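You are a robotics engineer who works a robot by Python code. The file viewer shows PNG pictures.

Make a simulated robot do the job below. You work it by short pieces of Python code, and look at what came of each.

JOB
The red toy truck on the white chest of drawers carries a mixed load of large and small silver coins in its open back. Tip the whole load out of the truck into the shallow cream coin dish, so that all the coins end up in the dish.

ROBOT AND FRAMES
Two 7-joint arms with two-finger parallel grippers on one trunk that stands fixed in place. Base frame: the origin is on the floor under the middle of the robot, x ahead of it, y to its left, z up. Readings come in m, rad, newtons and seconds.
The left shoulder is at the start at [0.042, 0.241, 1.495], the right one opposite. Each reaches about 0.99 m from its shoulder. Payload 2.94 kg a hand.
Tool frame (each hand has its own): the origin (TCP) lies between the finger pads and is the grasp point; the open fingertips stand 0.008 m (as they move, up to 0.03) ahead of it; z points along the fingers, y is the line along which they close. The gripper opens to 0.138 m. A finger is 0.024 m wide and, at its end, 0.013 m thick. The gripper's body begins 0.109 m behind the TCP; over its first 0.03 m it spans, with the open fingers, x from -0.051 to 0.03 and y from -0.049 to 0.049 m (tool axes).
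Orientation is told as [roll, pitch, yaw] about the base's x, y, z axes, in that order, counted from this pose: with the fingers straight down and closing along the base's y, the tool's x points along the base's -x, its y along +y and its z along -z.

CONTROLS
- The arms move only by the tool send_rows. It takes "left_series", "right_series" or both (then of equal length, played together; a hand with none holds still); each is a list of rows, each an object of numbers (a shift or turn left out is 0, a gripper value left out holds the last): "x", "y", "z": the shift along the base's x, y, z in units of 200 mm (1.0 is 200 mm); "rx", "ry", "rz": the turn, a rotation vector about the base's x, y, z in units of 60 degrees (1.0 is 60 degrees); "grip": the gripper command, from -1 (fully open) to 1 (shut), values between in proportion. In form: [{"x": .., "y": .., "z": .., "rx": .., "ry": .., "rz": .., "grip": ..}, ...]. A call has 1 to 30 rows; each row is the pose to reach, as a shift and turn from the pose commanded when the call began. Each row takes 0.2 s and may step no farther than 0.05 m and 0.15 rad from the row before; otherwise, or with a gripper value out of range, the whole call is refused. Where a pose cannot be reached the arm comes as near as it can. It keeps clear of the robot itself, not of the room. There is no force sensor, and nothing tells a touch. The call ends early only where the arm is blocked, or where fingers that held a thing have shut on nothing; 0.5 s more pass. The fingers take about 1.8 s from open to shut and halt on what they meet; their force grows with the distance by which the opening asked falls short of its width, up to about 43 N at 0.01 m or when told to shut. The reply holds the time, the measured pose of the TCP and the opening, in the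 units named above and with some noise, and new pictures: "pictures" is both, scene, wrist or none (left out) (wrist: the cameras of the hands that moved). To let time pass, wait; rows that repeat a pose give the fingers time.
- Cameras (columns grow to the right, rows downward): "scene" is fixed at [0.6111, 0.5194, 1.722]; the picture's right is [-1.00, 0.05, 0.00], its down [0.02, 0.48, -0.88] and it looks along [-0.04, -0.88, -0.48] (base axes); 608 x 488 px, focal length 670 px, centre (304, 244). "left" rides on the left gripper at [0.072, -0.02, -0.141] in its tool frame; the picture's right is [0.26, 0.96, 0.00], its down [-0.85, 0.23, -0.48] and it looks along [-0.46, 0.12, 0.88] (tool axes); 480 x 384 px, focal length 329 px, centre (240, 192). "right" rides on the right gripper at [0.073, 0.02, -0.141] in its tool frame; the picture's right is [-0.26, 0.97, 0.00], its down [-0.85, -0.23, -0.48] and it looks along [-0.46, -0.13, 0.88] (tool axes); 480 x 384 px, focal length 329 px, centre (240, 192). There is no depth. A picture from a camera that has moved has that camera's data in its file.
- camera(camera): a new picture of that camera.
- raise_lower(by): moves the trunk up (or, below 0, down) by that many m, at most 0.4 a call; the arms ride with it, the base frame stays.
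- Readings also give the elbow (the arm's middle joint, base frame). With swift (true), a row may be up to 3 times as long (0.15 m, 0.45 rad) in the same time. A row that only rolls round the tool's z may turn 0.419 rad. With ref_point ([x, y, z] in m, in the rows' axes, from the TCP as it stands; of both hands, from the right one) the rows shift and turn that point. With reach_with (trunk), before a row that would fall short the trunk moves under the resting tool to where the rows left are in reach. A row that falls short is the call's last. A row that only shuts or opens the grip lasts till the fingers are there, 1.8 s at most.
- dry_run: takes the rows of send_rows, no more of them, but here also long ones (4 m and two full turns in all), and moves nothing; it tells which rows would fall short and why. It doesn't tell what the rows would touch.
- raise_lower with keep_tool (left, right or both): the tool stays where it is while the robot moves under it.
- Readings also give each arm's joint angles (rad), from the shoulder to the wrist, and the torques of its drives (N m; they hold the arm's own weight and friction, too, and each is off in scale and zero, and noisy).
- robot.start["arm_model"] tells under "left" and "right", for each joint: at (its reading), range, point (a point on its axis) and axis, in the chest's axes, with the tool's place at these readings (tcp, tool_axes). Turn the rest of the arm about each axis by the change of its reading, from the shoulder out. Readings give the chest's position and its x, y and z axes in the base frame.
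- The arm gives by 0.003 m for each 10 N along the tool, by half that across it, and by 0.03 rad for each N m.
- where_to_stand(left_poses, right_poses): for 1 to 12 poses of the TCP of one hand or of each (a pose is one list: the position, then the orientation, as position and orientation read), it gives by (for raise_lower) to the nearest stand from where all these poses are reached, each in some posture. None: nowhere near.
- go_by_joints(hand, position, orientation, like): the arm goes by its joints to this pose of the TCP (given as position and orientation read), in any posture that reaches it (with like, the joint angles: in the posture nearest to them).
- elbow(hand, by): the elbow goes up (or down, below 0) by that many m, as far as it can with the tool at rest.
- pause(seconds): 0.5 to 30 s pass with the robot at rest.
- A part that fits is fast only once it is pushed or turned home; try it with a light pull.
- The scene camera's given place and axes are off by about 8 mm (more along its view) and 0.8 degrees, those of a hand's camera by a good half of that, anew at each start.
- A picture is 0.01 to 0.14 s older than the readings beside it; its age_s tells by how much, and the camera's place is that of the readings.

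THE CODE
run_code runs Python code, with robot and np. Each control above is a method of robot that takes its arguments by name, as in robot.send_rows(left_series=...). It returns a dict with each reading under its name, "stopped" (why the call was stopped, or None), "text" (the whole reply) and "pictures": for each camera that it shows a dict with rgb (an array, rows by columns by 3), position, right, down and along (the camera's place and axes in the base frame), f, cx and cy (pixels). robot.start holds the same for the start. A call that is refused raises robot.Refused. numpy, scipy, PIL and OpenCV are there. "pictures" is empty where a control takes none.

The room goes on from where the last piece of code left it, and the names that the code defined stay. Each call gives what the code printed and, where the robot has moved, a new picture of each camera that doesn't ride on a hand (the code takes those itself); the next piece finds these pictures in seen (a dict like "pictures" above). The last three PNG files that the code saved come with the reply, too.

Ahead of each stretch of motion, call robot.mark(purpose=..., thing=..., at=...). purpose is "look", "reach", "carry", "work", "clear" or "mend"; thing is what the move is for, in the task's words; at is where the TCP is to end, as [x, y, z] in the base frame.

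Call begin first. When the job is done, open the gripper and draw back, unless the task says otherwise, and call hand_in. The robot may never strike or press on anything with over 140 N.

Request:
begin()

```text
The code runs in /workdir/runs/start0.
clock: 0.0
left_position: [0.602, 0.0794, 1.4654]
left_orientation: [0.001, -0.002, 0.0]
left_finger_gap: 0.138
left_joint angles: [1.73, 0.719, -1.03, 1.463, 1.808, -1.909, 1.182]
left_joint torques: [28.57, 8.04, 9.52, -0.99, -0.87, -0.12, -0.09]
left_elbow: [0.3906, 0.3432, 1.5994]
right_position: [0.4693, -0.3231, 1.5088]
right_orientation: [0.003, -0.001, -0.002]
right_finger_gap: 0.138
right_joint angles: [1.614, 1.374, -1.004, 1.56, -1.264, 2.011, -2.496]
right_joint torques: [24.48, 6.7, 6.82, -2.17, 1.09, 0.07, 0.13]
right_elbow: [0.2461, -0.5389, 1.6095]
trunk travel left (down, up): [-0.642, 0.092]
chest position: [0.0005, -0.0012, 1.47]
chest axes: [[1.0, -0.0004, -0.0023], [0.0004, 1.0, 0.0002], [0.0023, -0.0002, 1.0]]
at 0 s; pictures: scene
```

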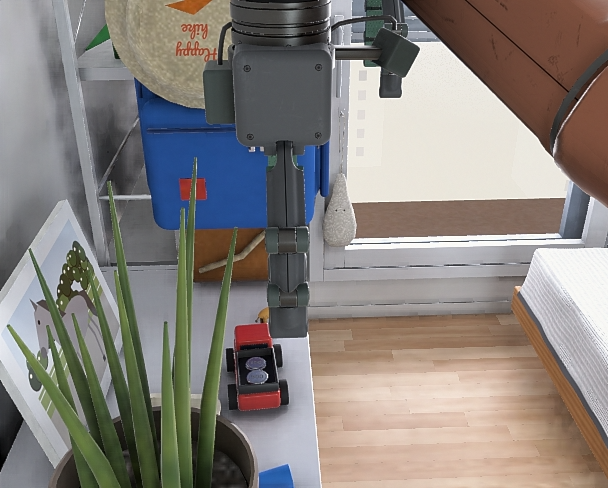

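```python
from PIL import Image
import json
print(robot.start.keys())
print(robot.start['arm_model'])
P={}
for c in ['scene','left','right']:
    r=robot.camera(camera=c)
    p=r['pictures'][c]
    P[c]=p
    print(c,{k:v for k,v in p.items() if k!='rgb'})
    im=Image.fromarray(p['rgb']); im=im.resize((im.width*2,im.height*2),Image.LANCZOS); im.save(f'{c}0.png')
```

```text
dict_keys(['stopped', 'text', 'clock', 'left_position', 'left_orientation', 'left_finger_gap', 'left_joint angles', 'left_joint torques', 'left_elbow', 'right_position', 'right_orientation', 'right_finger_gap', 'right_joint angles', 'right_joint torques', 'right_elbow', 'trunk travel left (down, up)', 'chest position', 'chest axes', 'pictures', 'arm_model'])
{'left': {'at': [1.7291, 0.71838, -1.0294, 1.46328, 1.80816, -1.90904, 1.18176], 'range': [[-1.15192, 2.96706], [-0.40143, 2.56563], [-2.56563, 2.56563], [0.03491, 2.51327], [-2.86234, 2.86234], [-2.00713, 2.00713], [-3.00197, 3.00197]], 'point': [[0.0195, 0.1752, 0.0001], [0.0411, 0.2417, 0.0243], [0.1424, 0.2805, 0.0532], [0.3872, 0.3421, 0.1306], [0.4543, 0.2596, 0.1745], [0.599, 0.0795, 0.253], [0.5991, 0.0795, 0.198]], 'axis': [[0.0001, -0.9554, -0.2953], [-0.158, -0.2916, 0.9434], [-0.9023, -0.3456, -0.2579], [0.3422, -0.2097, -0.9159], [-0.3577, 0.8723, -0.3333], [-0.925, -0.38, -0.0018], [-0.0023, 0.0008, 1.0]], 'slides': [False, False, False, False, False, False, False], 'tcp': [0.5995, 0.0793, -0.004], 'tool_axes': [[-1.0, -0.0008, -0.0023], [-0.0008, 1.0, -0.0008], [0.0023, -0.0008, -1.0]]}, 'right': {'at': [1.61373, 1.3734, -1.00339, 1.55998, -1.26309, 2.00992, -2.49617], 'range': [[-1.15192, 2.96706], [-0.40143, 2.56563], [-2.56563, 2.56563], [0.03491, 2.51327], [-2.86234, 2.86234], [-2.00713, 2.00713], [-3.00197, 3.00197]], 'point':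 [[0.0195, -0.1746, 0.0002], [0.0414, -0.2418, 0.022], [0.0949, -0.3355, 0.0534], [0.2425, -0.5364, 0.1401], [0.3373, -0.5028, 0.1961], [0.4677, -0.3227, 0.2965], [0.4678, -0.3227, 0.2415]], 'axis': [[-0.0001, -0.9553, 0.2957], [0.0433, -0.2954, -0.9544], [0.4767, -0.8334, 0.2796], [-0.5084, -0.0019, 0.8611], [0.7223, 0.5436, 0.4276], [-0.6009, 0.7993, -0.0013], [0.0029, 0.0005, -1.0]], 'slides': [False, False, False, False, False, False, False], 'tcp': [0.4684, -0.3226, 0.0395], 'tool_axes': [[-1.0, 0.0008, -0.0029], [0.0008, 1.0, 0.0005], [0.0029, 0.0005, -1.0]]}}
scene {'position': array([0.6111, 0.5194, 1.722 ]), 'right': array([-0.999 ,  0.0453,  0.    ]), 'down': array([ 0.0216,  0.4771, -0.8786]), 'along': array([-0.0398, -0.8777, -0.4775]), 'f': 670.4, 'cx': 304.0, 'cy': 244.0, 'age_s': 0.045}
left {'position': array([0.527 , 0.0583, 1.6077]), 'right': array([-2.616e-01,  9.652e-01,  6.000e-04]), 'down': array([0.849 , 0.2298, 0.4757]), 'along': array([ 0.4591,  0.1249, -0.8796]), 'f': 328.8, 'cx': 240.0, 'cy': 192.0, 'age_s': 0.036}
right {'position': array([ 0.3982, -0.3038,  1.6489]), 'right': array([2.637e-01, 9.646e-01, 4.000e-04]), 'down': array([ 0.8495, -0.2325,  0.4737]), 'along': array([ 0.457 , -0.1246, -0.8807]), 'f': 328.8, 'cx': 240.0, 'cy': 192.0, 'age_s': 0.05}
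at 0 s; pictures: scene0.png, left0.png, right0.png
```

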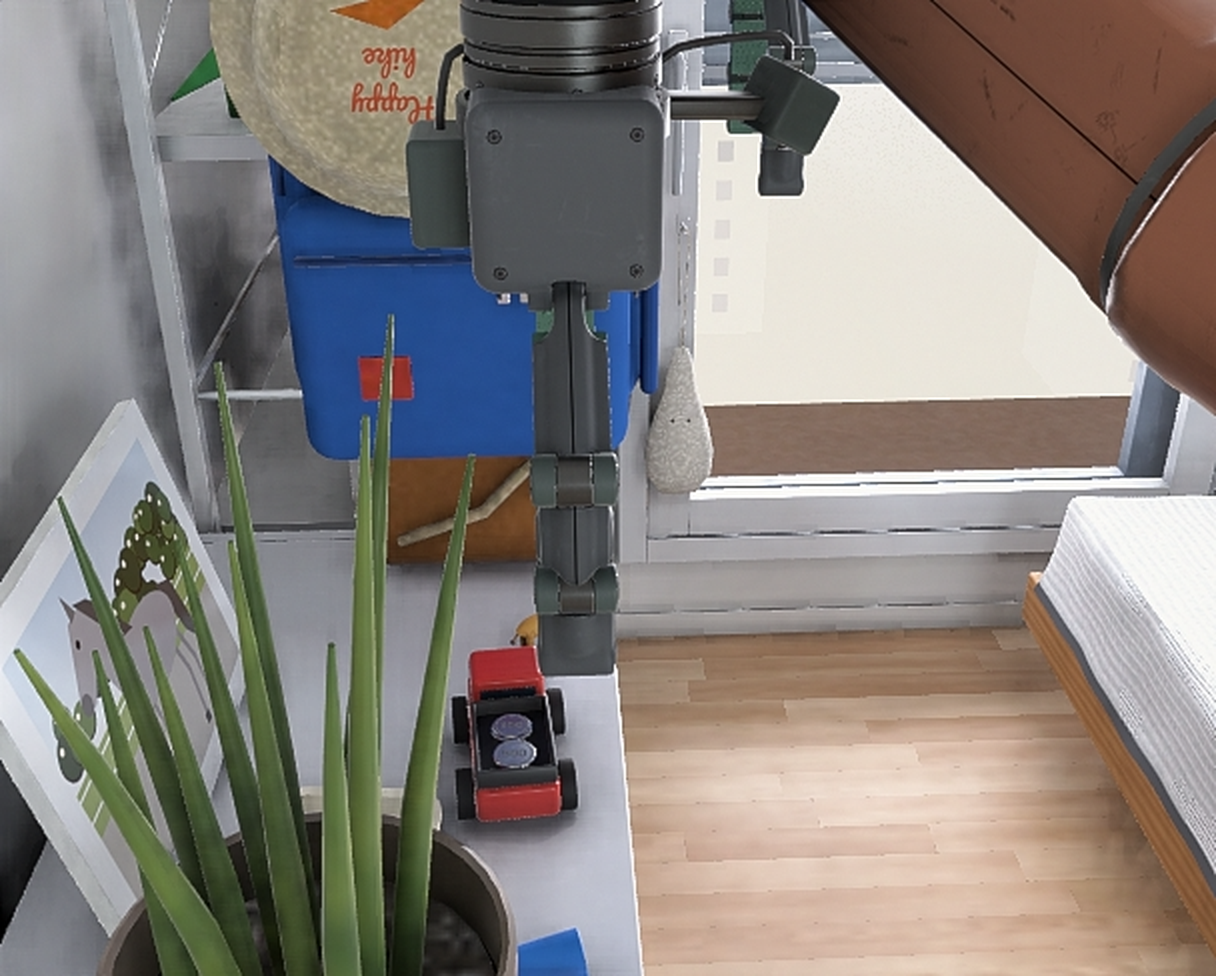

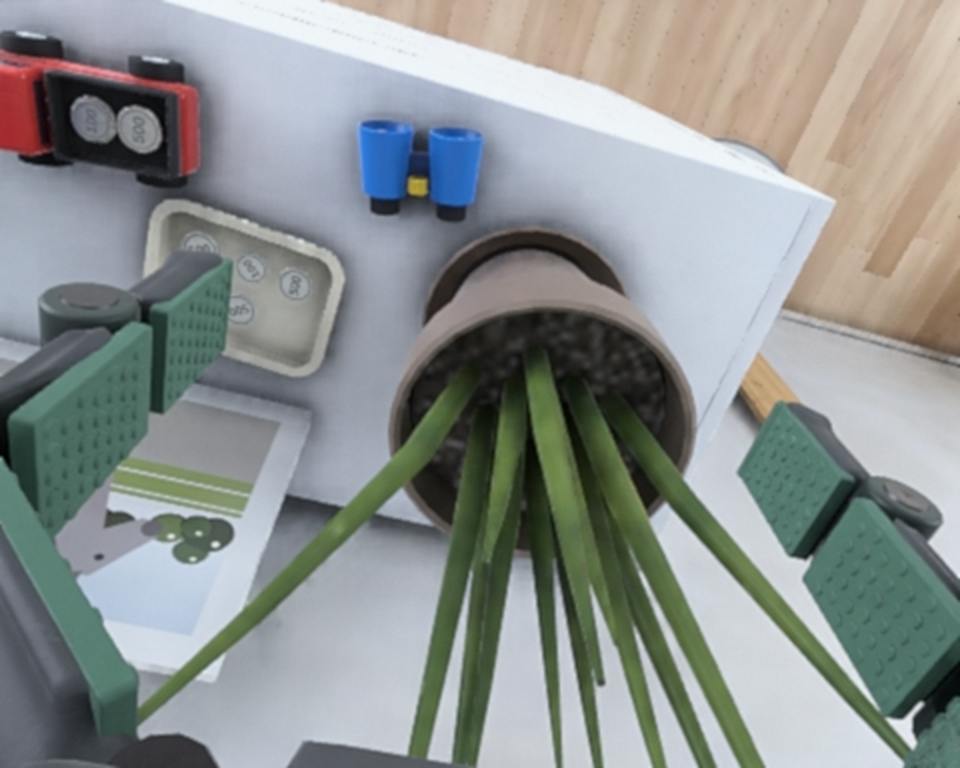

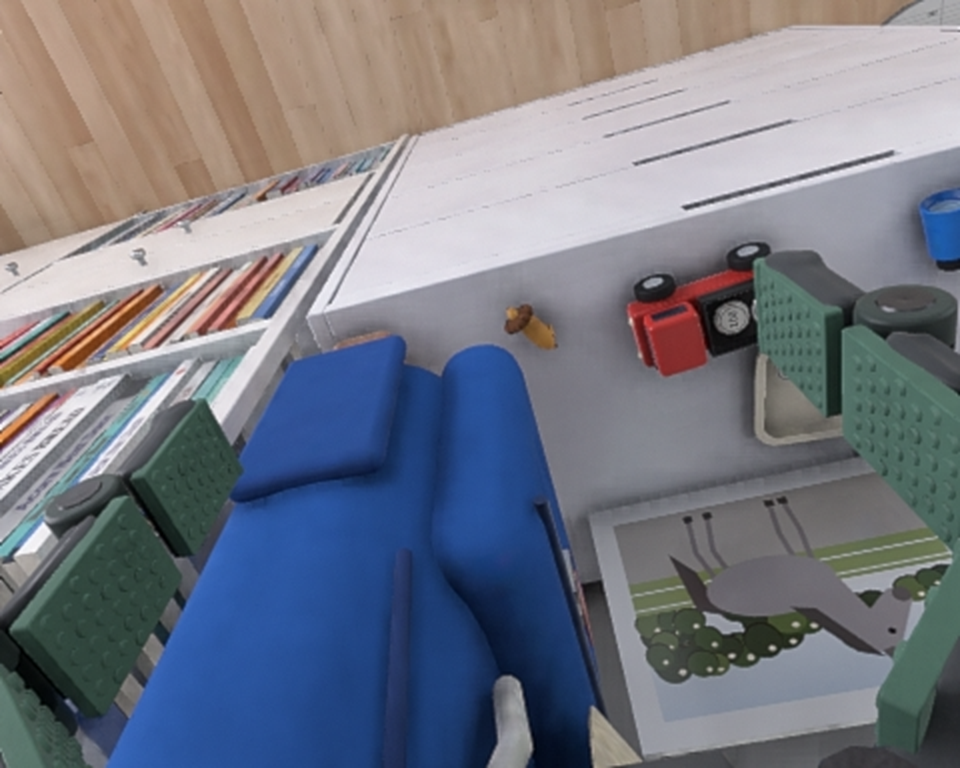

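```python
from PIL import ImageDraw
def crop(p,box,s,name,grid=10,gamma=1.0):
    a=p['rgb']
    if gamma!=1: a=(255*(a/255.)**gamma).astype(np.uint8)
    im=Image.fromarray(a).crop(box)
    im=im.resize((im.width*s,im.height*s),Image.BICUBIC)
    d=ImageDraw.Draw(im)
    x0,y0,x1,y1=box
    for x in range((x0//grid+1)*grid,x1,grid):
        X=(x-x0+0.5)*s; d.line([(X,0),(X,8)],fill=(255,255,0)); d.text((X+2,8),str(x),fill=(255,255,0))
    for y in range((y0//grid+1)*grid,y1,grid):
        Y=(y-y0+0.5)*s; d.line([(0,Y),(8,Y)],fill=(255,255,0)); d.text((10,Y-5),str(y),fill=(255,255,0))
    for x in range((x0//grid+1)*grid,x1,grid):
        for y in range((y0//grid+1)*grid,y1,grid):
            X=(x-x0+0.5)*s;Y=(y-y0+0.5)*s; d.ellipse([X-1,Y-1,X+1,Y+1],fill=(0,255,255))
    im.save(name)
crop(P['scene'],(205,300,315,425),8,'a.png',gamma=0.7)
crop(P['left'],(0,0,130,110),8,'b.png',gamma=0.7)
crop(P['right'],(300,105,410,205),9,'c.png',gamma=0.7)
```

```text
at 0 s; pictures: a.png, b.png, c.png
```

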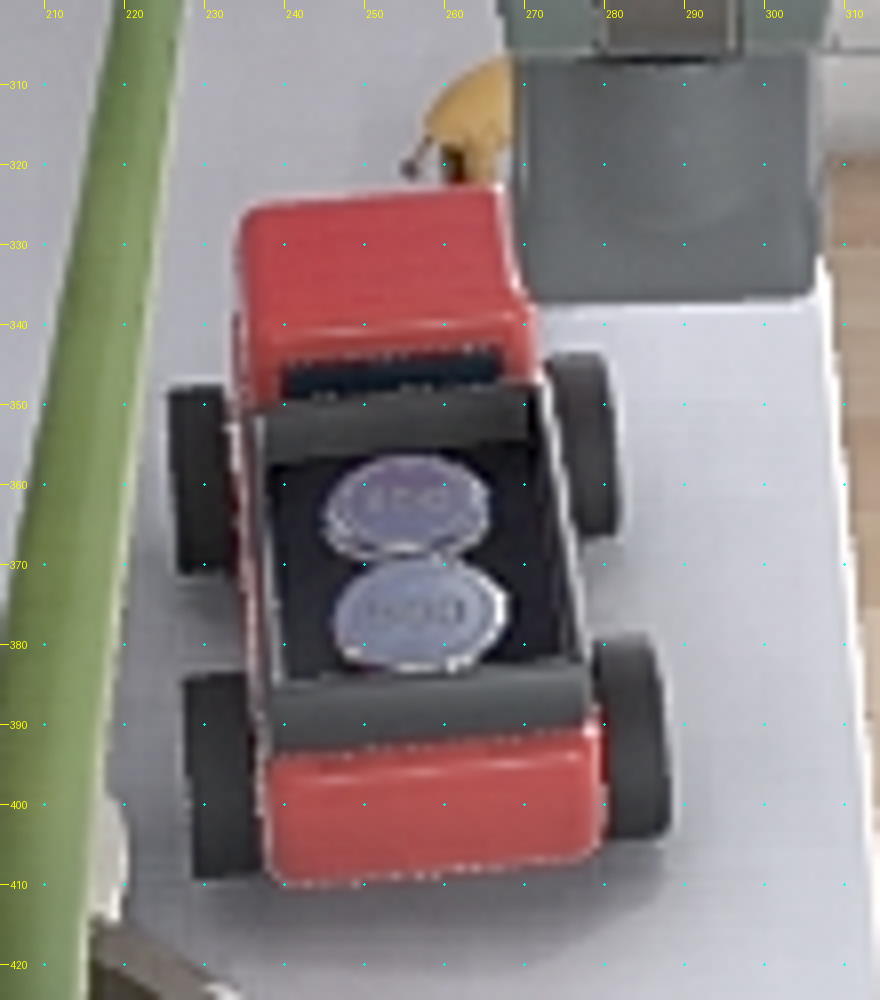

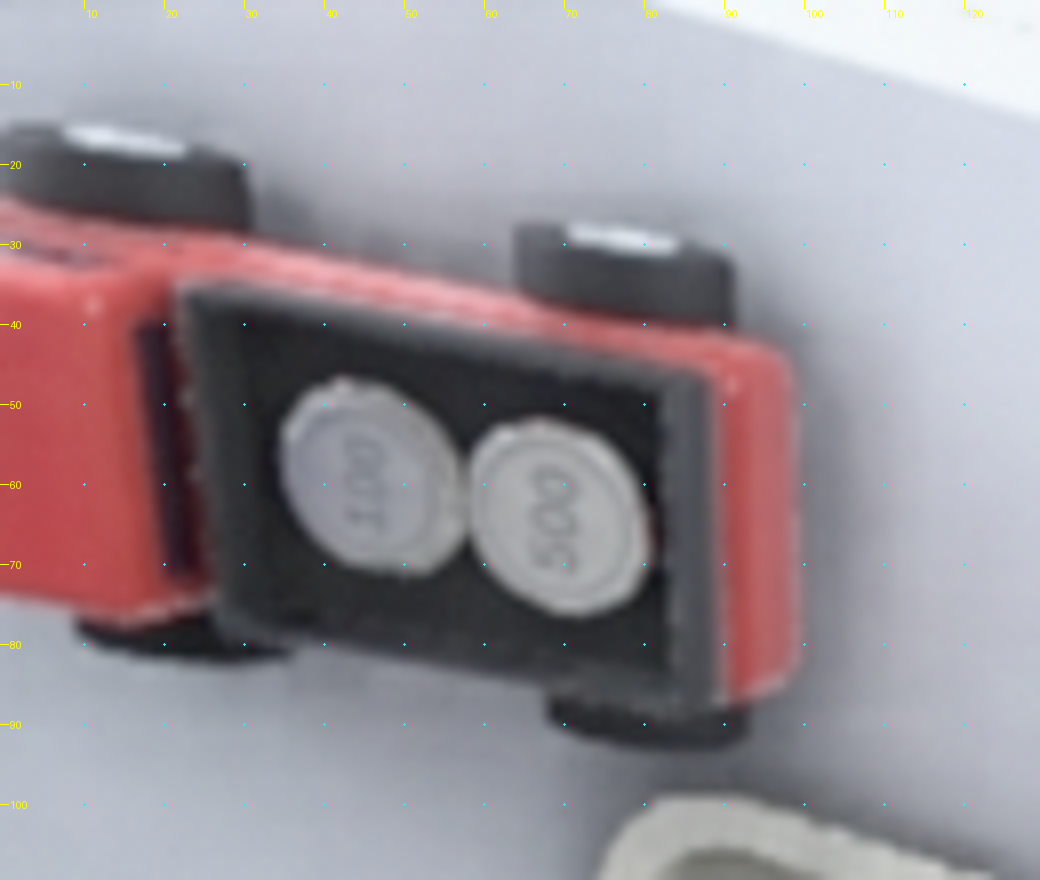

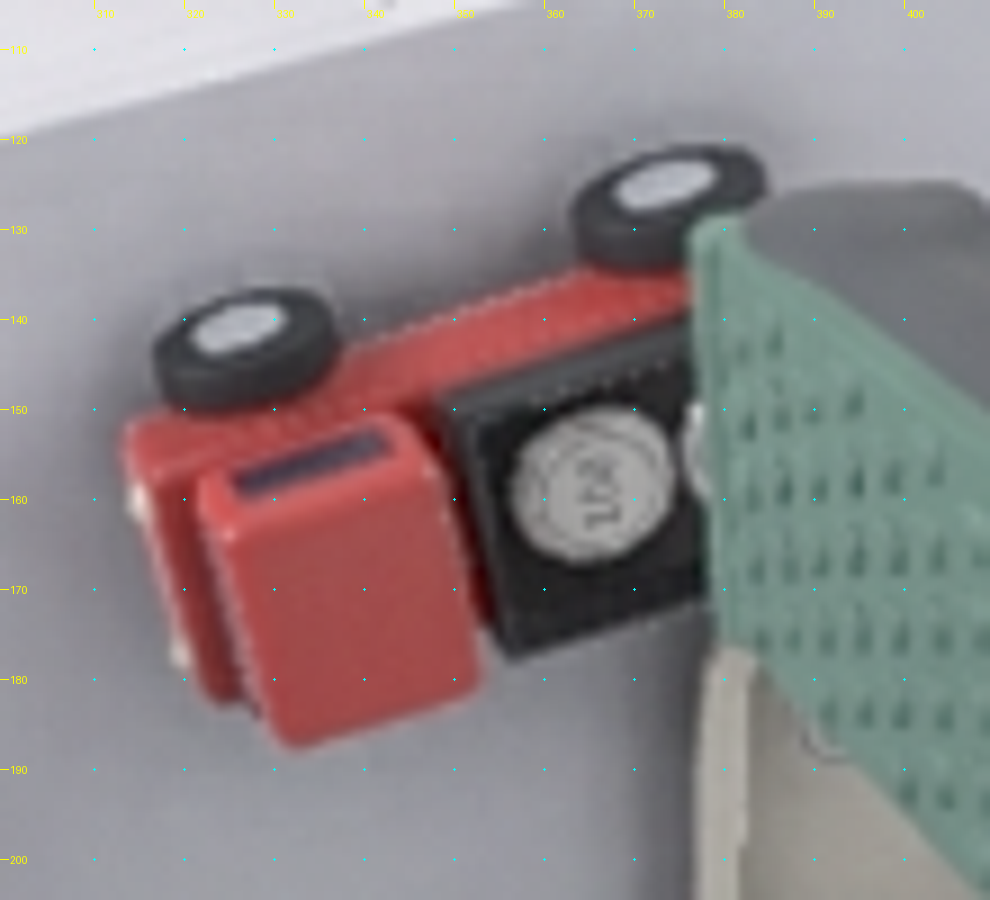

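```python
def ray(p,u,v):
    d=p['along']+p['right']*(u-p['cx'])/p['f']+p['down']*(v-p['cy'])/p['f']
    return np.array(p['position']),d/np.linalg.norm(d)
def tri(*obs):
    A=np.zeros((3,3));b=np.zeros(3)
    for p,u,v in obs:
        o,d=ray(p,u,v);M=np.eye(3)-np.outer(d,d);A+=M;b+=M@o
    x=np.linalg.solve(A,b)
    return x.round(4),[ (proj(p,x)-[u,v]).round(1).tolist() for p,u,v in obs]
def proj(p,x):
    d=np.array(x)-p['position'];z=d@p['along']
    return np.array([p['cx']+p['f']*(d@p['right'])/z,p['cy']+p['f']*(d@p['down'])/z])
def onz(p,u,v,z):
    o,d=ray(p,u,v);return (o+d*(z-o[2])/d[2]).round(4)
S,L,R=P['scene'],P['left'],P['right']
print('coin100',tri((S,255.5,361.5),(L,45,59),(R,366.5,159)))
print('coin100 LR',tri((L,45,59),(R,366.5,159)))
print('coin500',tri((S,257,376),(L,69,64)))
print('front hub',tri((L,15,17),(R,326,141)))
print('rear hub',tri((L,77,29.3),(R,373.5,125)))
print('bed front near top',tri((S,272,347),(L,22,35.5),(R,349,149.5)))
print('bed front far top',tri((S,235.5,351),(L,26,78),(R,356,178)))
print('bed rear near top',tri((S,278,382),(L,83,46)))
print('bed rear far top',tri((S,238,385),(L,84,88)))
print('cab rear near top',tri((S,268.5,338.5),(L,11,37),(R,347,156)))
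print('cab rear far top',tri((S,236,341),(L,14,76),(R,352.5,181)))
print('cab front far top',tri((S,235,325.5),(R,332,187.5)))
print('cab front near top',tri((S,266.5,323),(R,325,163)))
crop(L,(55,85,185,200),8,'a.png',gamma=0.9)
crop(R,(360,160,450,250),10,'b.png',gamma=0.9)
crop(S,(130,370,240,430),8,'c.png',gamma=0.9)
```

```text
coin100 (array([ 0.6396, -0.1646,  1.1756]), [[2.2, 2.8], [-4.3, 1.8], [1.1, -0.2]])
coin100 LR (array([ 0.6402, -0.1639,  1.1692]), [[-1.0, 1.8], [0.1, -1.6]])
coin500 (array([ 0.636 , -0.1286,  1.1844]), [[2.9, 1.2], [-1.3, 3.0]])
front hub (array([ 0.6066, -0.2155,  1.1382]), [[-0.9, 1.9], [0.1, -1.6]])
rear hub (array([ 0.6001, -0.1391,  1.1387]), [[-0.8, 1.6], [0.2, -1.5]])
bed front near top (array([ 0.6178, -0.1897,  1.1779]), [[2.5, 3.4], [-4.7, 0.6], [1.1, 1.1]])
bed front far top (array([ 0.6668, -0.1849,  1.1787]), [[1.4, 2.2], [-3.2, 1.1], [0.7, 0.0]])
bed rear near top (array([ 0.6102, -0.111 ,  1.189 ]), [[3.0, 1.0], [-1.3, 3.1]])
bed rear far top (array([ 0.6586, -0.1082,  1.1883]), [[2.7, 1.2], [-1.3, 2.6]])
cab rear near top (array([ 0.6219, -0.1963,  1.1875]), [[2.7, 3.0], [-4.4, 1.7], [0.9, 0.5]])
cab rear far top (array([ 0.6655, -0.1934,  1.1883]), [[1.9, 2.2], [-3.1, 1.4], [0.6, 0.3]])
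cab front far top (array([ 0.6687, -0.2276,  1.1911]), [[1.5, 0.8], [-0.0, 1.4]])
cab front near top (array([ 0.6254, -0.2322,  1.1903]), [[2.0, 1.0], [-0.1, 2.0]])
at 0 s; pictures: a.png, b.png, c.png
```

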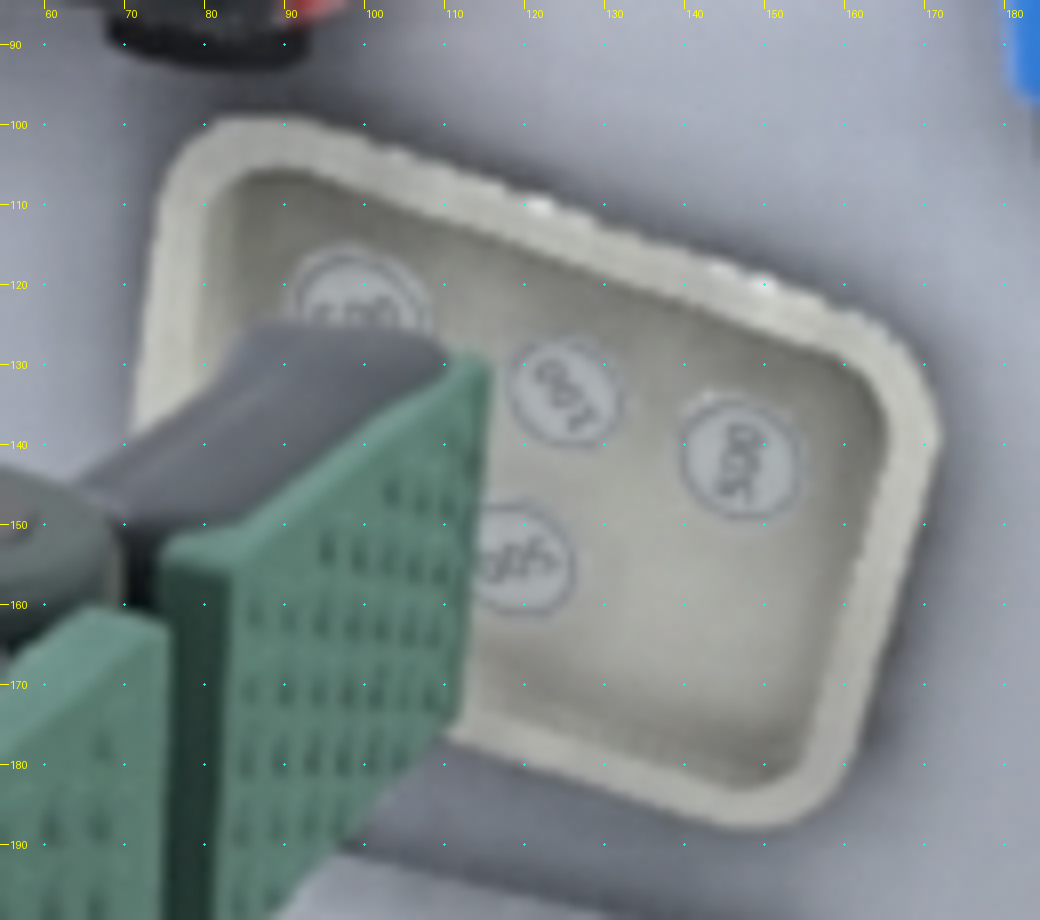

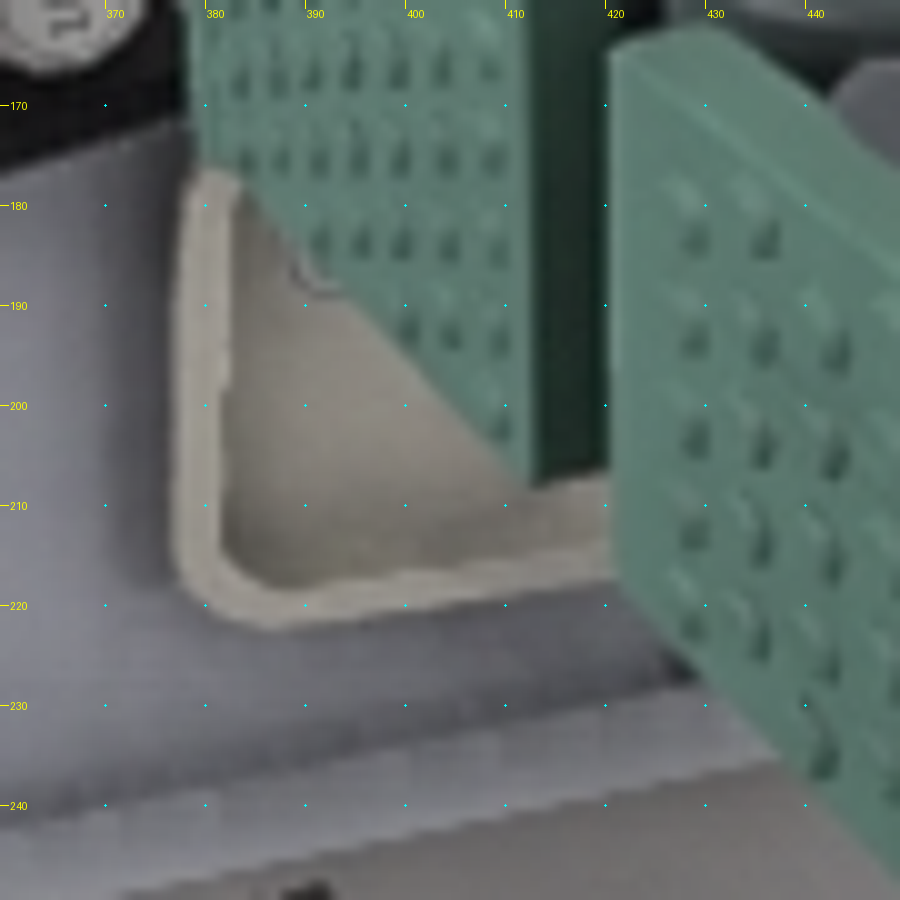

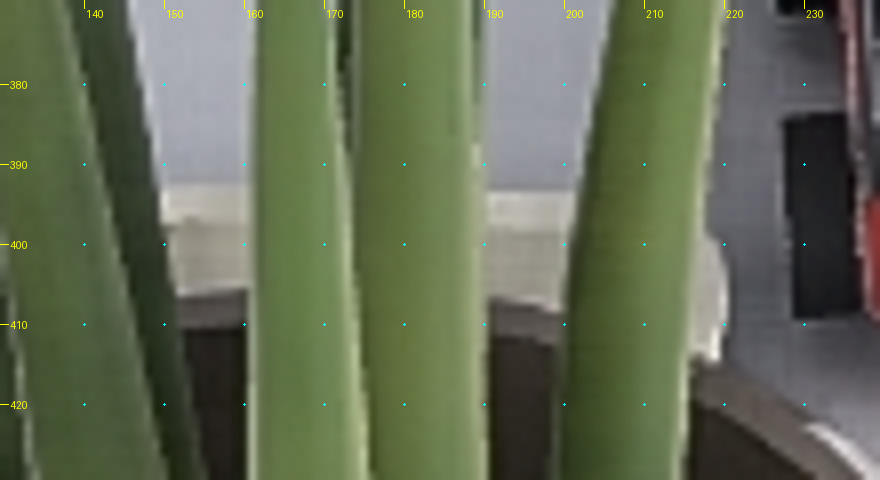

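```python
import cv2
def ortho(p,z,name,x0=0.5,x1=1.05,y0=-0.55,y1=0.35,res=0.001):
    # picture: up = +x, left = +y
    ys=np.arange(y1,y0,-res);xs=np.arange(x1,x0,-res)
    Y,X=np.meshgrid(ys,xs)
    D=np.stack([X,Y,np.full_like(X,z)],-1)-p['position']
    zz=D@p['along'];u=p['cx']+p['f']*(D@p['right'])/zz;v=p['cy']+p['f']*(D@p['down'])/zz
    im=cv2.remap(p['rgb'],u.astype(np.float32),v.astype(np.float32),cv2.INTER_CUBIC)
    im=Image.fromarray(im);d=ImageDraw.Draw(im)
    g=0.05 if res>0.0006 else 0.02
    for x in np.arange(np.ceil(x0/g)*g,x1,g):
        for y in np.arange(np.ceil(y0/g)*g,y1,g):
            a,b=(y1-y)/res,(x1-x)/res; d.ellipse([a-1,b-1,a+1,b+1],fill=(255,0,255))
        d.text((2,(x1-x)/res),f'{x:.2f}',fill=(255,255,0))
    for y in np.arange(np.ceil(y0/g)*g,y1,g): d.text(((y1-y)/res,2),f'{y:.2f}',fill=(255,255,0))
    im.save(name)
ortho(L,1.125,'a.png');ortho(R,1.125,'b.png');ortho(S,1.125,'c.png')
print('frame top +y corner',tri((S,-2,298),(L,108,340)))
print('frame top -y corner',tri((S,64,200),(R,322,378)))
print('frame bottom +y',tri((S,57,468),(L,155,205)))
print('frame bottom -y',onz(R,294,257,1.125))
print('edge',onz(L,82,0,1.125),onz(L,416,101,1.125),onz(R,154,157,1.125),onz(R,479,75,1.125), onz(S,309,360,1.125),onz(S,322,487,1.125))
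```

```text
frame top +y corner (array([8.5980e-01, 9.0000e-04, 1.3833e+00]), [[5.6, 7.3], [-4.7, 7.9]])
frame top -y corner (array([ 0.8953, -0.3115,  1.3451]), [[-0.1, -0.2], [-0.0, -0.1]])
frame bottom +y (array([ 0.8396, -0.0069,  1.157 ]), [[13.1, 8.1], [-4.6, 9.3]])
frame bottom -y [ 0.8431 -0.3119  1.125 ]
edge [ 0.5641 -0.139   1.125 ] [0.5672 0.3343 1.125 ] [ 0.5656 -0.5019  1.125 ] [0.5712 0.0255 1.125 ] [ 0.5698 -0.2343  1.125 ] [ 0.567  -0.0083  1.125 ]
at 0 s; pictures: a.png, b.png, c.png
```

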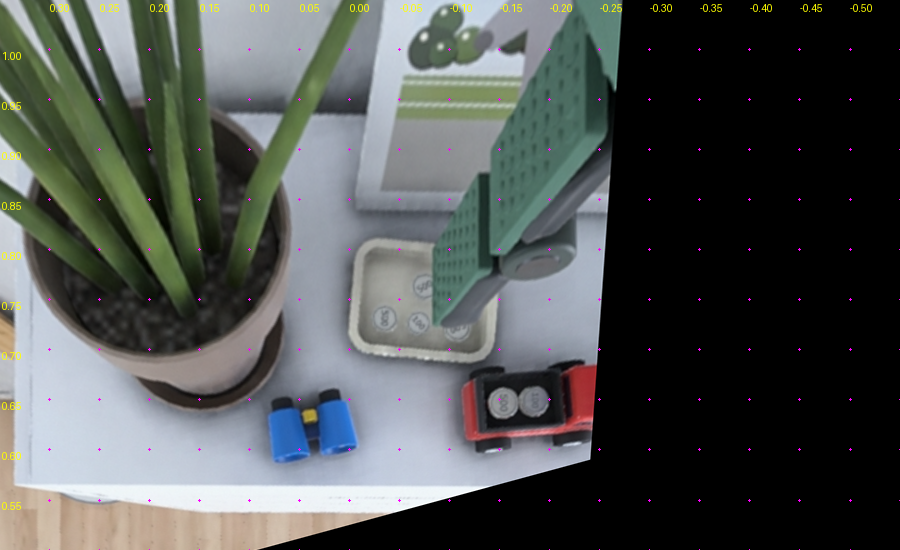

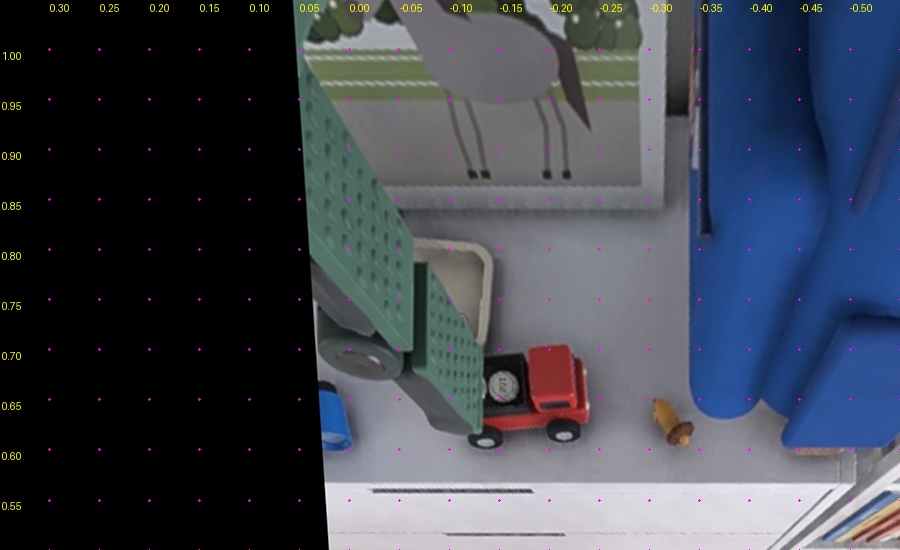

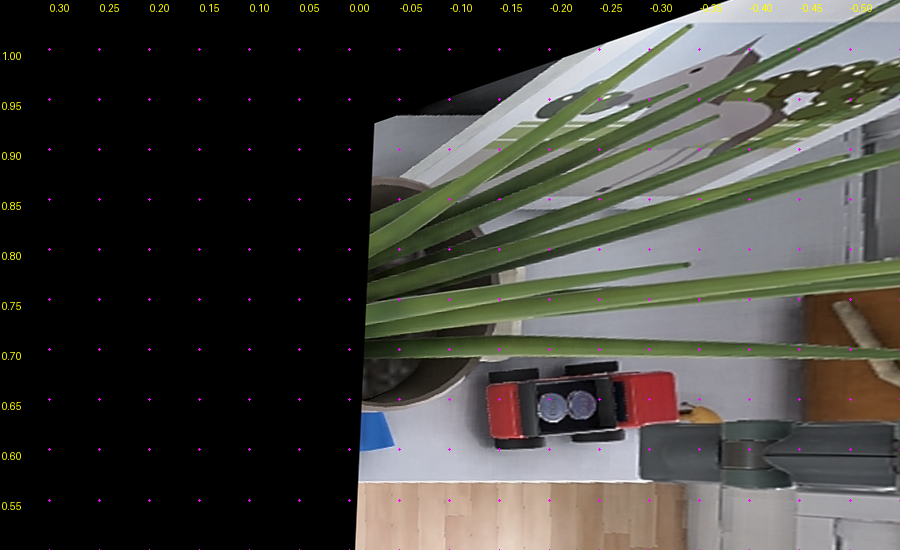

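```python
def ony(p,u,v,y):
    o,d=ray(p,u,v);return (o+d*(y-o[1])/d[1]).round(4)
tcp0=np.array(robot.start['left_position'])
for n,(u,v,dy) in dict(box_bot=(205,123,0.02),box_top=(203,66,0.02),body_bot_l=(237,143,0.037),body_bot_r=(330,143,0.037),body_top_l=(233,48,0.037),cyl_l=(231,15,0),cyl_r=(331,15,0),cam_out=(420,47,-0.02+0.015),cam_bot=(402,77,-0.005),cam_top=(383,28,-0.02),cable=(394,18,-0.02),tip_l=(270,337,0.069),tip_r=(307,336,0.069)).items():
    print(n,(ony(S,u,v,tcp0[1]+dy)-tcp0).round(3))
print('hat',[ (z,onz(R,296,353,z),onz(R,320,383,z)) for z in (1.4,1.45,1.5)])
print('hat S',ony(S,200,108,-0.31),ony(S,106,10,-0.31))
print('pack S',ony(S,165,229,-0.33),ony(S,305,229,-0.33),ony(S,148,130,-0.33), ony(S,193,189,-0.325))
crop(R,(200,150,340,384),4,'a.png',grid=20,gamma=0.7)
crop(S,(180,0,440,345),3,'b.png',grid=20,gamma=0.7)
crop(L,(0,100,480,384),2,'c.png',grid=20,gamma=0.8)
```

```text
box_bot [0.054 0.02  0.119]
box_top [0.053 0.02  0.155]
body_bot_l [0.033 0.037 0.111]
body_bot_r [-0.026  0.037  0.11 ]
body_top_l [0.033 0.037 0.17 ]
cyl_l [0.035 0.    0.182]
cyl_r [-0.028  0.     0.182]
cam_out [-0.087 -0.005  0.16 ]
cam_bot [-0.077 -0.005  0.14 ]
cam_top [-0.065 -0.02   0.169]
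cable [-0.072 -0.02   0.176]
tip_l [ 0.015  0.069 -0.017]
tip_r [-0.01   0.069 -0.017]
hat [(1.4, array([ 0.7504, -0.3323,  1.4   ]), array([ 0.8153, -0.3141,  1.4   ])), (1.45, array([ 0.6796, -0.3265,  1.45  ]), array([ 0.7315, -0.312 ,  1.45  ])), (1.5, array([ 0.6089, -0.3208,  1.5   ]), array([ 0.6477, -0.3099,  1.5   ]))]
hat S [ 0.7047 -0.31    1.4691] [ 0.8054 -0.31    1.588 ]
pack S [ 0.769  -0.33    1.2888] [ 0.5712 -0.33    1.2842] [ 0.7767 -0.33    1.4345] [ 0.7242 -0.325   1.3516]
at 0 s; pictures: a.png, b.png, c.png
```

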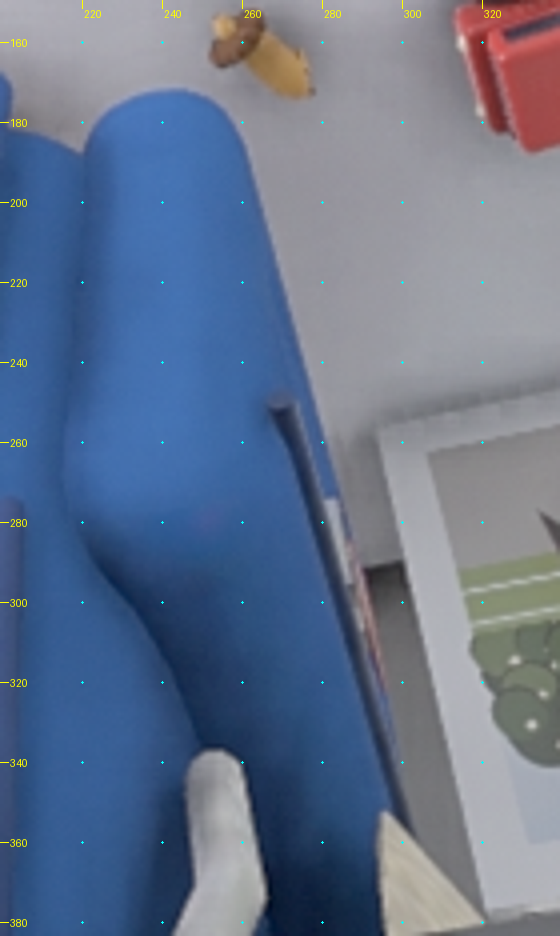

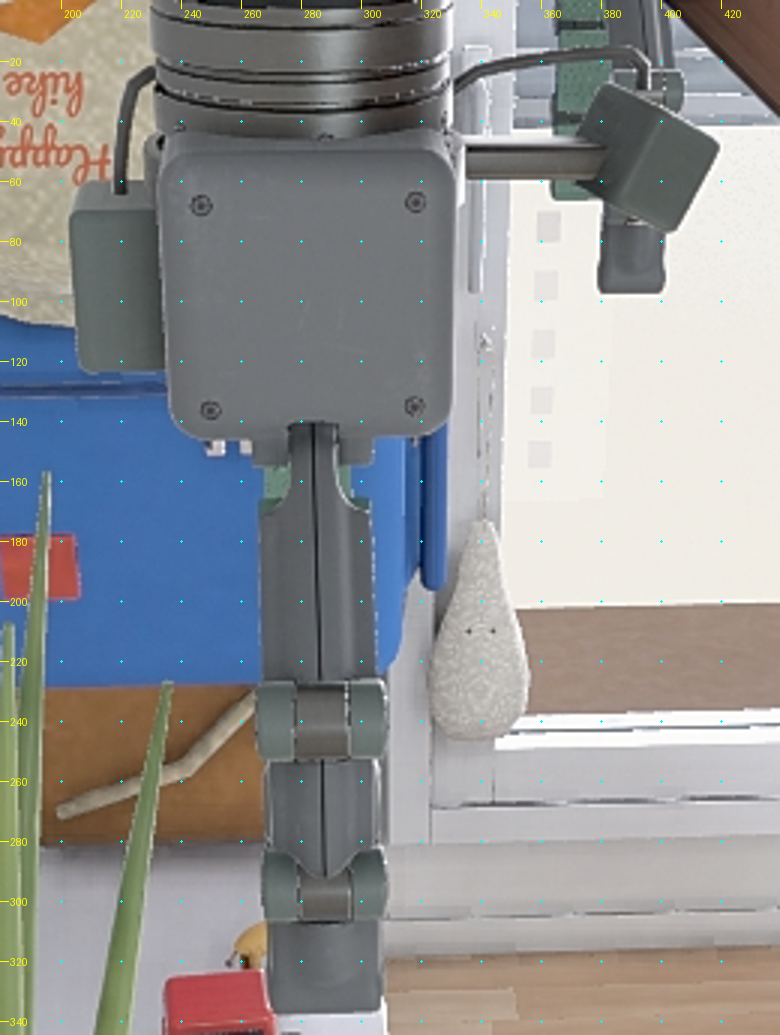

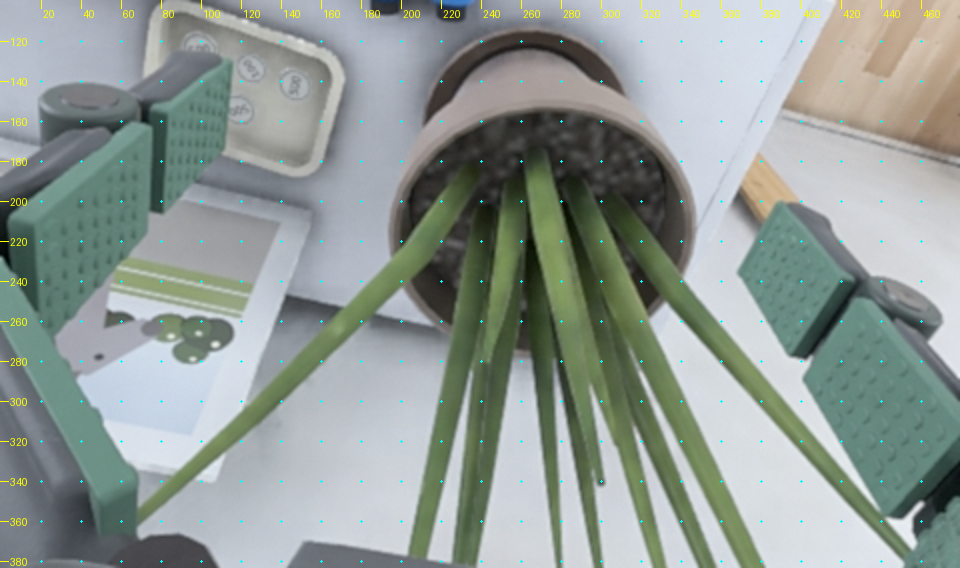

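```python
from scipy.spatial.transform import Rotation as Rot, Slerp
from scipy.optimize import least_squares
R0=np.diag([-1.,1,-1])
def Rof(rpy): return Rot.from_euler('xyz',rpy).as_matrix()@R0
def rpy(Rm): return Rot.from_matrix(Rm@R0.T).as_euler('xyz')
def Rz(d): return Rot.from_euler('z',d,degrees=True).as_matrix()
def Ry(d): return Rot.from_euler('y',d,degrees=True).as_matrix()
def Rx(d): return Rot.from_euler('x',d,degrees=True).as_matrix()
def rows_from(p0,Rm0,poses):
    out=[]
    for q in poses:
        p,Rm=q[0],q[1]
        d=(np.array(p)-p0)/0.2; rv=Rot.from_matrix(Rm@Rm0.T).as_rotvec()/np.radians(60)
        row=dict(x=d[0],y=d[1],z=d[2],rx=rv[0],ry=rv[1],rz=rv[2])
        if len(q)>2 and q[2] is not None: row['grip']=q[2]
        out.append({k:float(v) for k,v in row.items()})
    return out
g=[0.645,-0.21,1.19]; pr=[0.695,-0.07,1.255]
def pose(p,Rm): return [float(a) for a in list(p)+list(rpy(Rm))]
for hand in ('left','right'):
    for nm,Rg,Rp in (('camfront',Rz(95)@R0,Ry(-115)@Rz(180)@R0),('camrear',Rx(10)@Rz(-85)@R0,Ry(-105)@R0)):
        r=robot.where_to_stand(**{hand+'_poses':[pose(g,Rg),pose(pr,Rp)]})
        print(hand,nm,r['text'])
        p0=np.array(robot.start[hand+'_position']);Rs=Rof(robot.start[hand+'_orientation'])
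        Rmid=Ry(-40)@Rz(85)@Rg
        try:
            r=robot.dry_run(**{hand+'_series':rows_from(p0,Rs,[([0.645,-0.21,1.26],Rg),(g,Rg),([0.74,-0.07,1.25],Rmid),(pr,Rp)])})
            print('   ',r['text'])
        except robot.Refused as e: print('refused',e)
```

```text
left camfront by: None
    left hand would fall short: row 1, 2, 3, 4 (row 1: the arm is stretched; short by 0.03 m and 0.14 rad; another posture of the arm reaches the last pose; with reach_with the robot looks for a place from which the rows are in reach)
left camrear by: None
    left hand would fall short: row 1, 2, 3 (row 1: the arm is stretched; short by 0.078 m and 0.314 rad; another posture of the arm reaches the last pose; with reach_with the robot looks for a place from which the rows are in reach)
right camfront by: 0.0
    right hand would fall short: row 1, 2, 3, 4 (row 1: joint 6, 7 at its end (1 is at the shoulder); short by 0.217 m and 1.1 rad; another posture of the arm reaches the last pose; with reach_with the robot looks for a place from which the rows are in reach)
right camrear by: 0.0
    every row is in reach
at 0 s; pictures: scene
```

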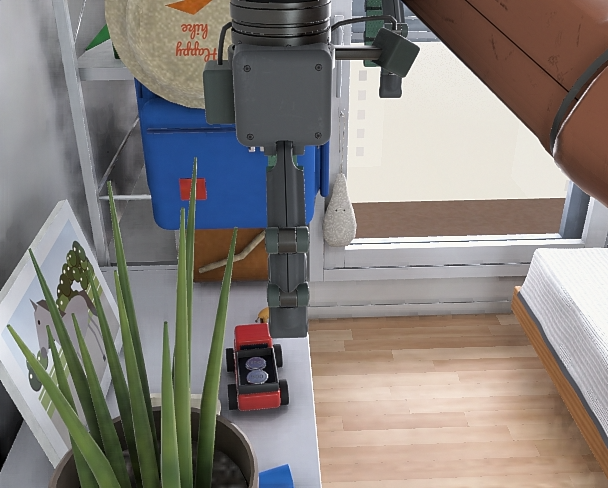

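```python
def avg(c,n=6):
    ps=[robot.camera(camera=c)['pictures'][c] for _ in range(n)]
    p=dict(ps[0]);p['rgb']=np.mean([q['rgb'].astype(float) for q in ps],0).round().astype(np.uint8)
    for k in ('position','right','down','along'): p[k]=np.mean([q[k] for q in ps],0)
    return p
S,L,R=avg('scene'),avg('left'),avg('right')
print(L['position'],L['along'],R['position'],R['along'])
crop(S,(90,0,250,140),6,'a.png',grid=20,gamma=1.0)
crop(R,(230,320,380,384),7,'b.png',grid=10,gamma=0.8)
crop(S,(300,0,440,130),6,'c.png',grid=20,gamma=0.8)
```

```text
[0.527  0.0583 1.6077] [ 0.4591  0.1249 -0.8796] [ 0.3982 -0.3038  1.6489] [ 0.457  -0.1246 -0.8807]
at 0 s; pictures: a.png, b.png, c.png
```

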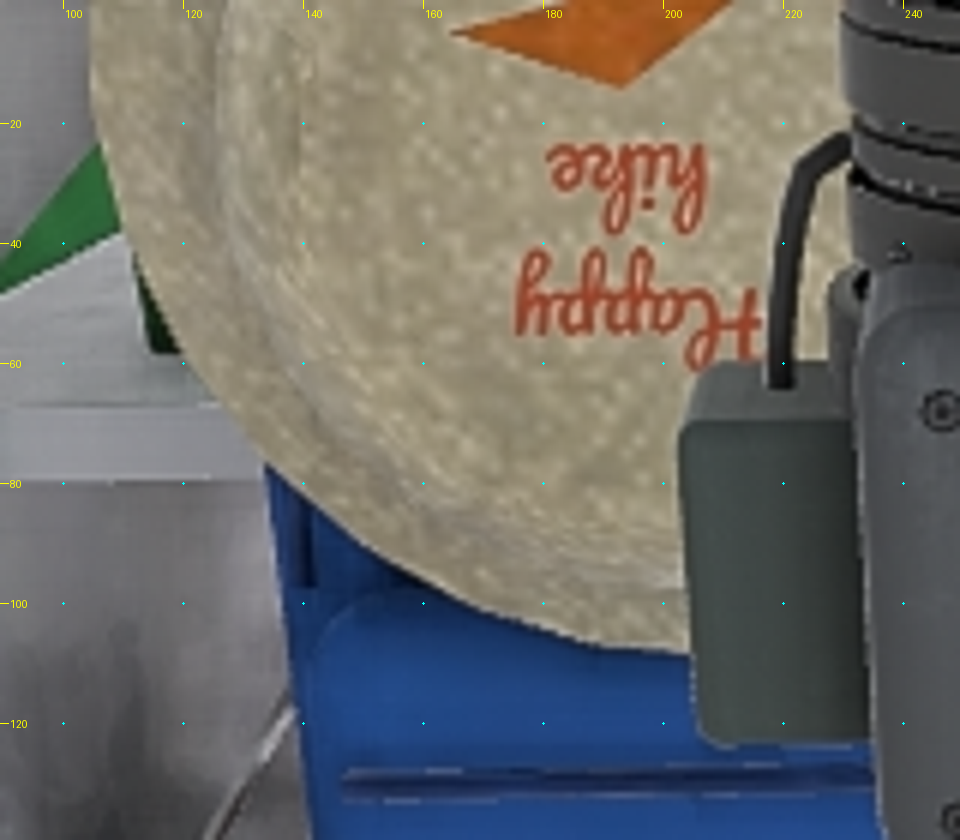

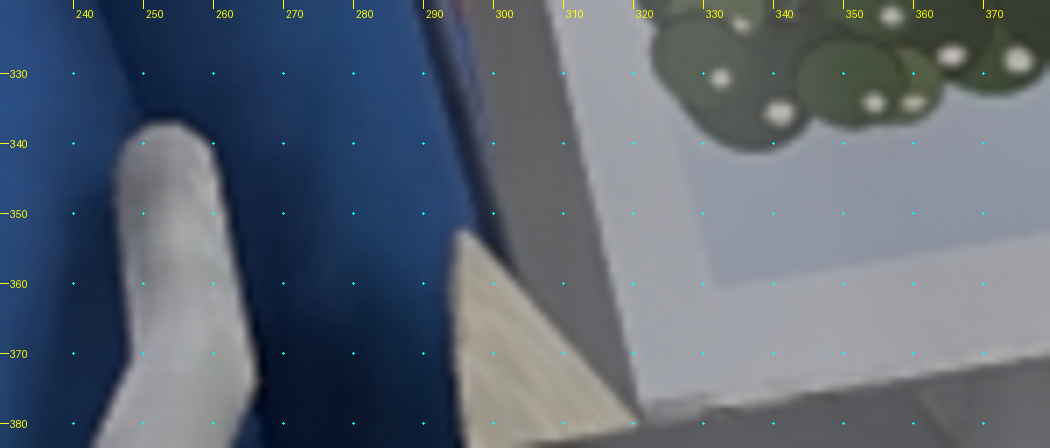

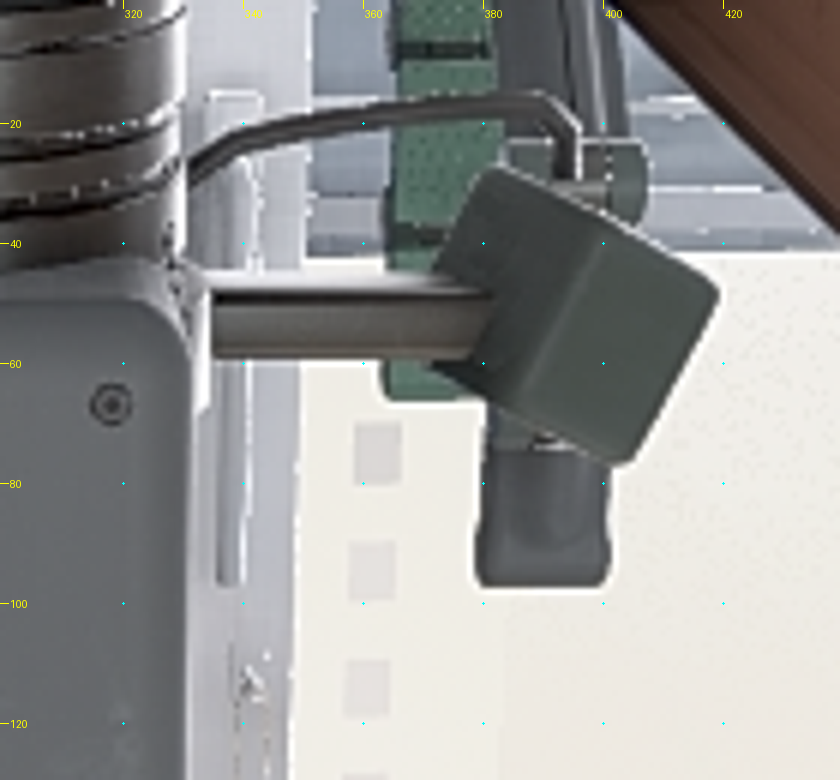

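```python
obs={
'coin100':dict(S=(255.5,361.5),L=(45,59),R=(366.5,159)),
'coin500':dict(S=(257,376),L=(69,64)),
'fhub':dict(L=(15,17),R=(326,141)),
'rhub':dict(L=(77,29.3),R=(373.5,125)),
'bfn':dict(S=(272,347),L=(22,35.5),R=(349,149.5)),
'bff':dict(S=(235.5,351),L=(26,78),R=(356,178)),
'brn':dict(S=(278,382),L=(83,46)),
'brf':dict(S=(238,385),L=(84,88)),
'crn':dict(S=(268.5,338.5),L=(11,37),R=(347,156)),
'crf':dict(S=(236,341),L=(14,76),R=(352.5,181)),
'cff':dict(S=(235,325.5),R=(332,187.5)),
'cfn':dict(S=(266.5,323),R=(325,163)),
'frame':dict(S=(66,200),R=(321,377)),
}
def adj(p,d):
    q=dict(p);Rm=Rot.from_rotvec(d[3:]).as_matrix()
    q['position']=p['position']+d[:3]
    for k in('right','down','along'):q[k]=Rm@p[k]
    return q
C0=dict(S=S,L=L,R=R)
names=list(obs)
X0=np.array([tri(*[(C0[c],*uv) for c,uv in obs[n].items()])[0] for n in names])
sig=np.array([[.006]*3+[.009]*3,[.003]*3+[.005]*3,[.003]*3+[.005]*3])
def res(x):
    D=x[:18].reshape(3,6);X=x[18:].reshape(-1,3)
    C={c:adj(C0[c],D[i]) for i,c in enumerate('SLR')}
    r=list((D/sig).ravel())
    for n,xx in zip(names,X):
        for c,uv in obs[n].items(): r+=list((proj(C[c],xx)-uv)/0.8)
    return np.array(r)
sol=least_squares(res,np.r_[np.zeros(18),X0.ravel()])
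D=sol.x[:18].reshape(3,6);print(D.round(4),sol.cost)
Sa,La,Ra=[adj(C0[c],D[i]) for i,c in enumerate('SLR')]
XX=dict(zip(names,sol.x[18:].reshape(-1,3)))
for n in names:print(n,XX[n].round(4))
for z in (1.14,1.15,1.16):
    print(z,'rear L',onz(La,99,46,z),onz(La,99,83,z),onz(La,91,46,z),onz(La,91,87,z),'front R',onz(Ra,313,153,z),onz(Ra,322.5,182,z),onz(Ra,313.7,160,z),onz(Ra,318.7,177,z))
crop(R,(300,105,410,205),9,'c.png',gamma=0.7)
crop(L,(0,0,130,110),8,'b.png',gamma=0.7)
crop(S,(215,315,300,420),10,'a.png',gamma=0.6)
```

```text
[[-0.003   0.0054  0.0023  0.0013 -0.0049 -0.0079]
 [ 0.0002 -0.0028  0.0004 -0.0038  0.      0.0002]
 [ 0.0006  0.0015 -0.001   0.0023  0.0021  0.0009]] 6.883052305744385
coin100 [ 0.6367 -0.1641  1.1773]
coin500 [ 0.6344 -0.1351  1.1775]
fhub [ 0.6036 -0.2149  1.147 ]
rhub [ 0.5973 -0.1398  1.1473]
bfn [ 0.6152 -0.1887  1.1798]
bff [ 0.6637 -0.1843  1.1809]
brn [ 0.6084 -0.1178  1.1812]
brf [ 0.6574 -0.1141  1.1822]
crn [ 0.619  -0.1954  1.1895]
crf [ 0.6623 -0.1928  1.1907]
cff [ 0.6645 -0.2248  1.192 ]
cfn [ 0.6214 -0.2292  1.1909]
frame [ 0.8857 -0.3097  1.3469]
1.14 rear L [ 0.6107 -0.1143  1.14  ] [ 0.6581 -0.1113  1.14  ] [ 0.6134 -0.1244  1.14  ] [ 0.6665 -0.1216  1.14  ] front R [ 0.6223 -0.2375  1.14  ] [ 0.6796 -0.2303  1.14  ] [ 0.635  -0.2384  1.14  ] [ 0.6684 -0.2352  1.14  ]
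1.15 rear L [ 0.6089 -0.1107  1.15  ] [ 0.6553 -0.1077  1.15  ] [ 0.6116 -0.1206  1.15  ] [ 0.6635 -0.1178  1.15  ] front R [ 0.6179 -0.2388  1.15  ] [ 0.6741 -0.2317  1.15  ] [ 0.6303 -0.2396  1.15  ] [ 0.6631 -0.2365  1.15  ]
1.16 rear L [ 0.6071 -0.1071  1.16  ] [ 0.6525 -0.1042  1.16  ] [ 0.6097 -0.1167  1.16  ] [ 0.6605 -0.114   1.16  ] front R [ 0.6135 -0.24    1.16  ] [ 0.6685 -0.2331  1.16  ] [ 0.6257 -0.2409  1.16  ] [ 0.6578 -0.2378  1.16  ]
at 0 s; pictures: c.png, b.png, a.png
```

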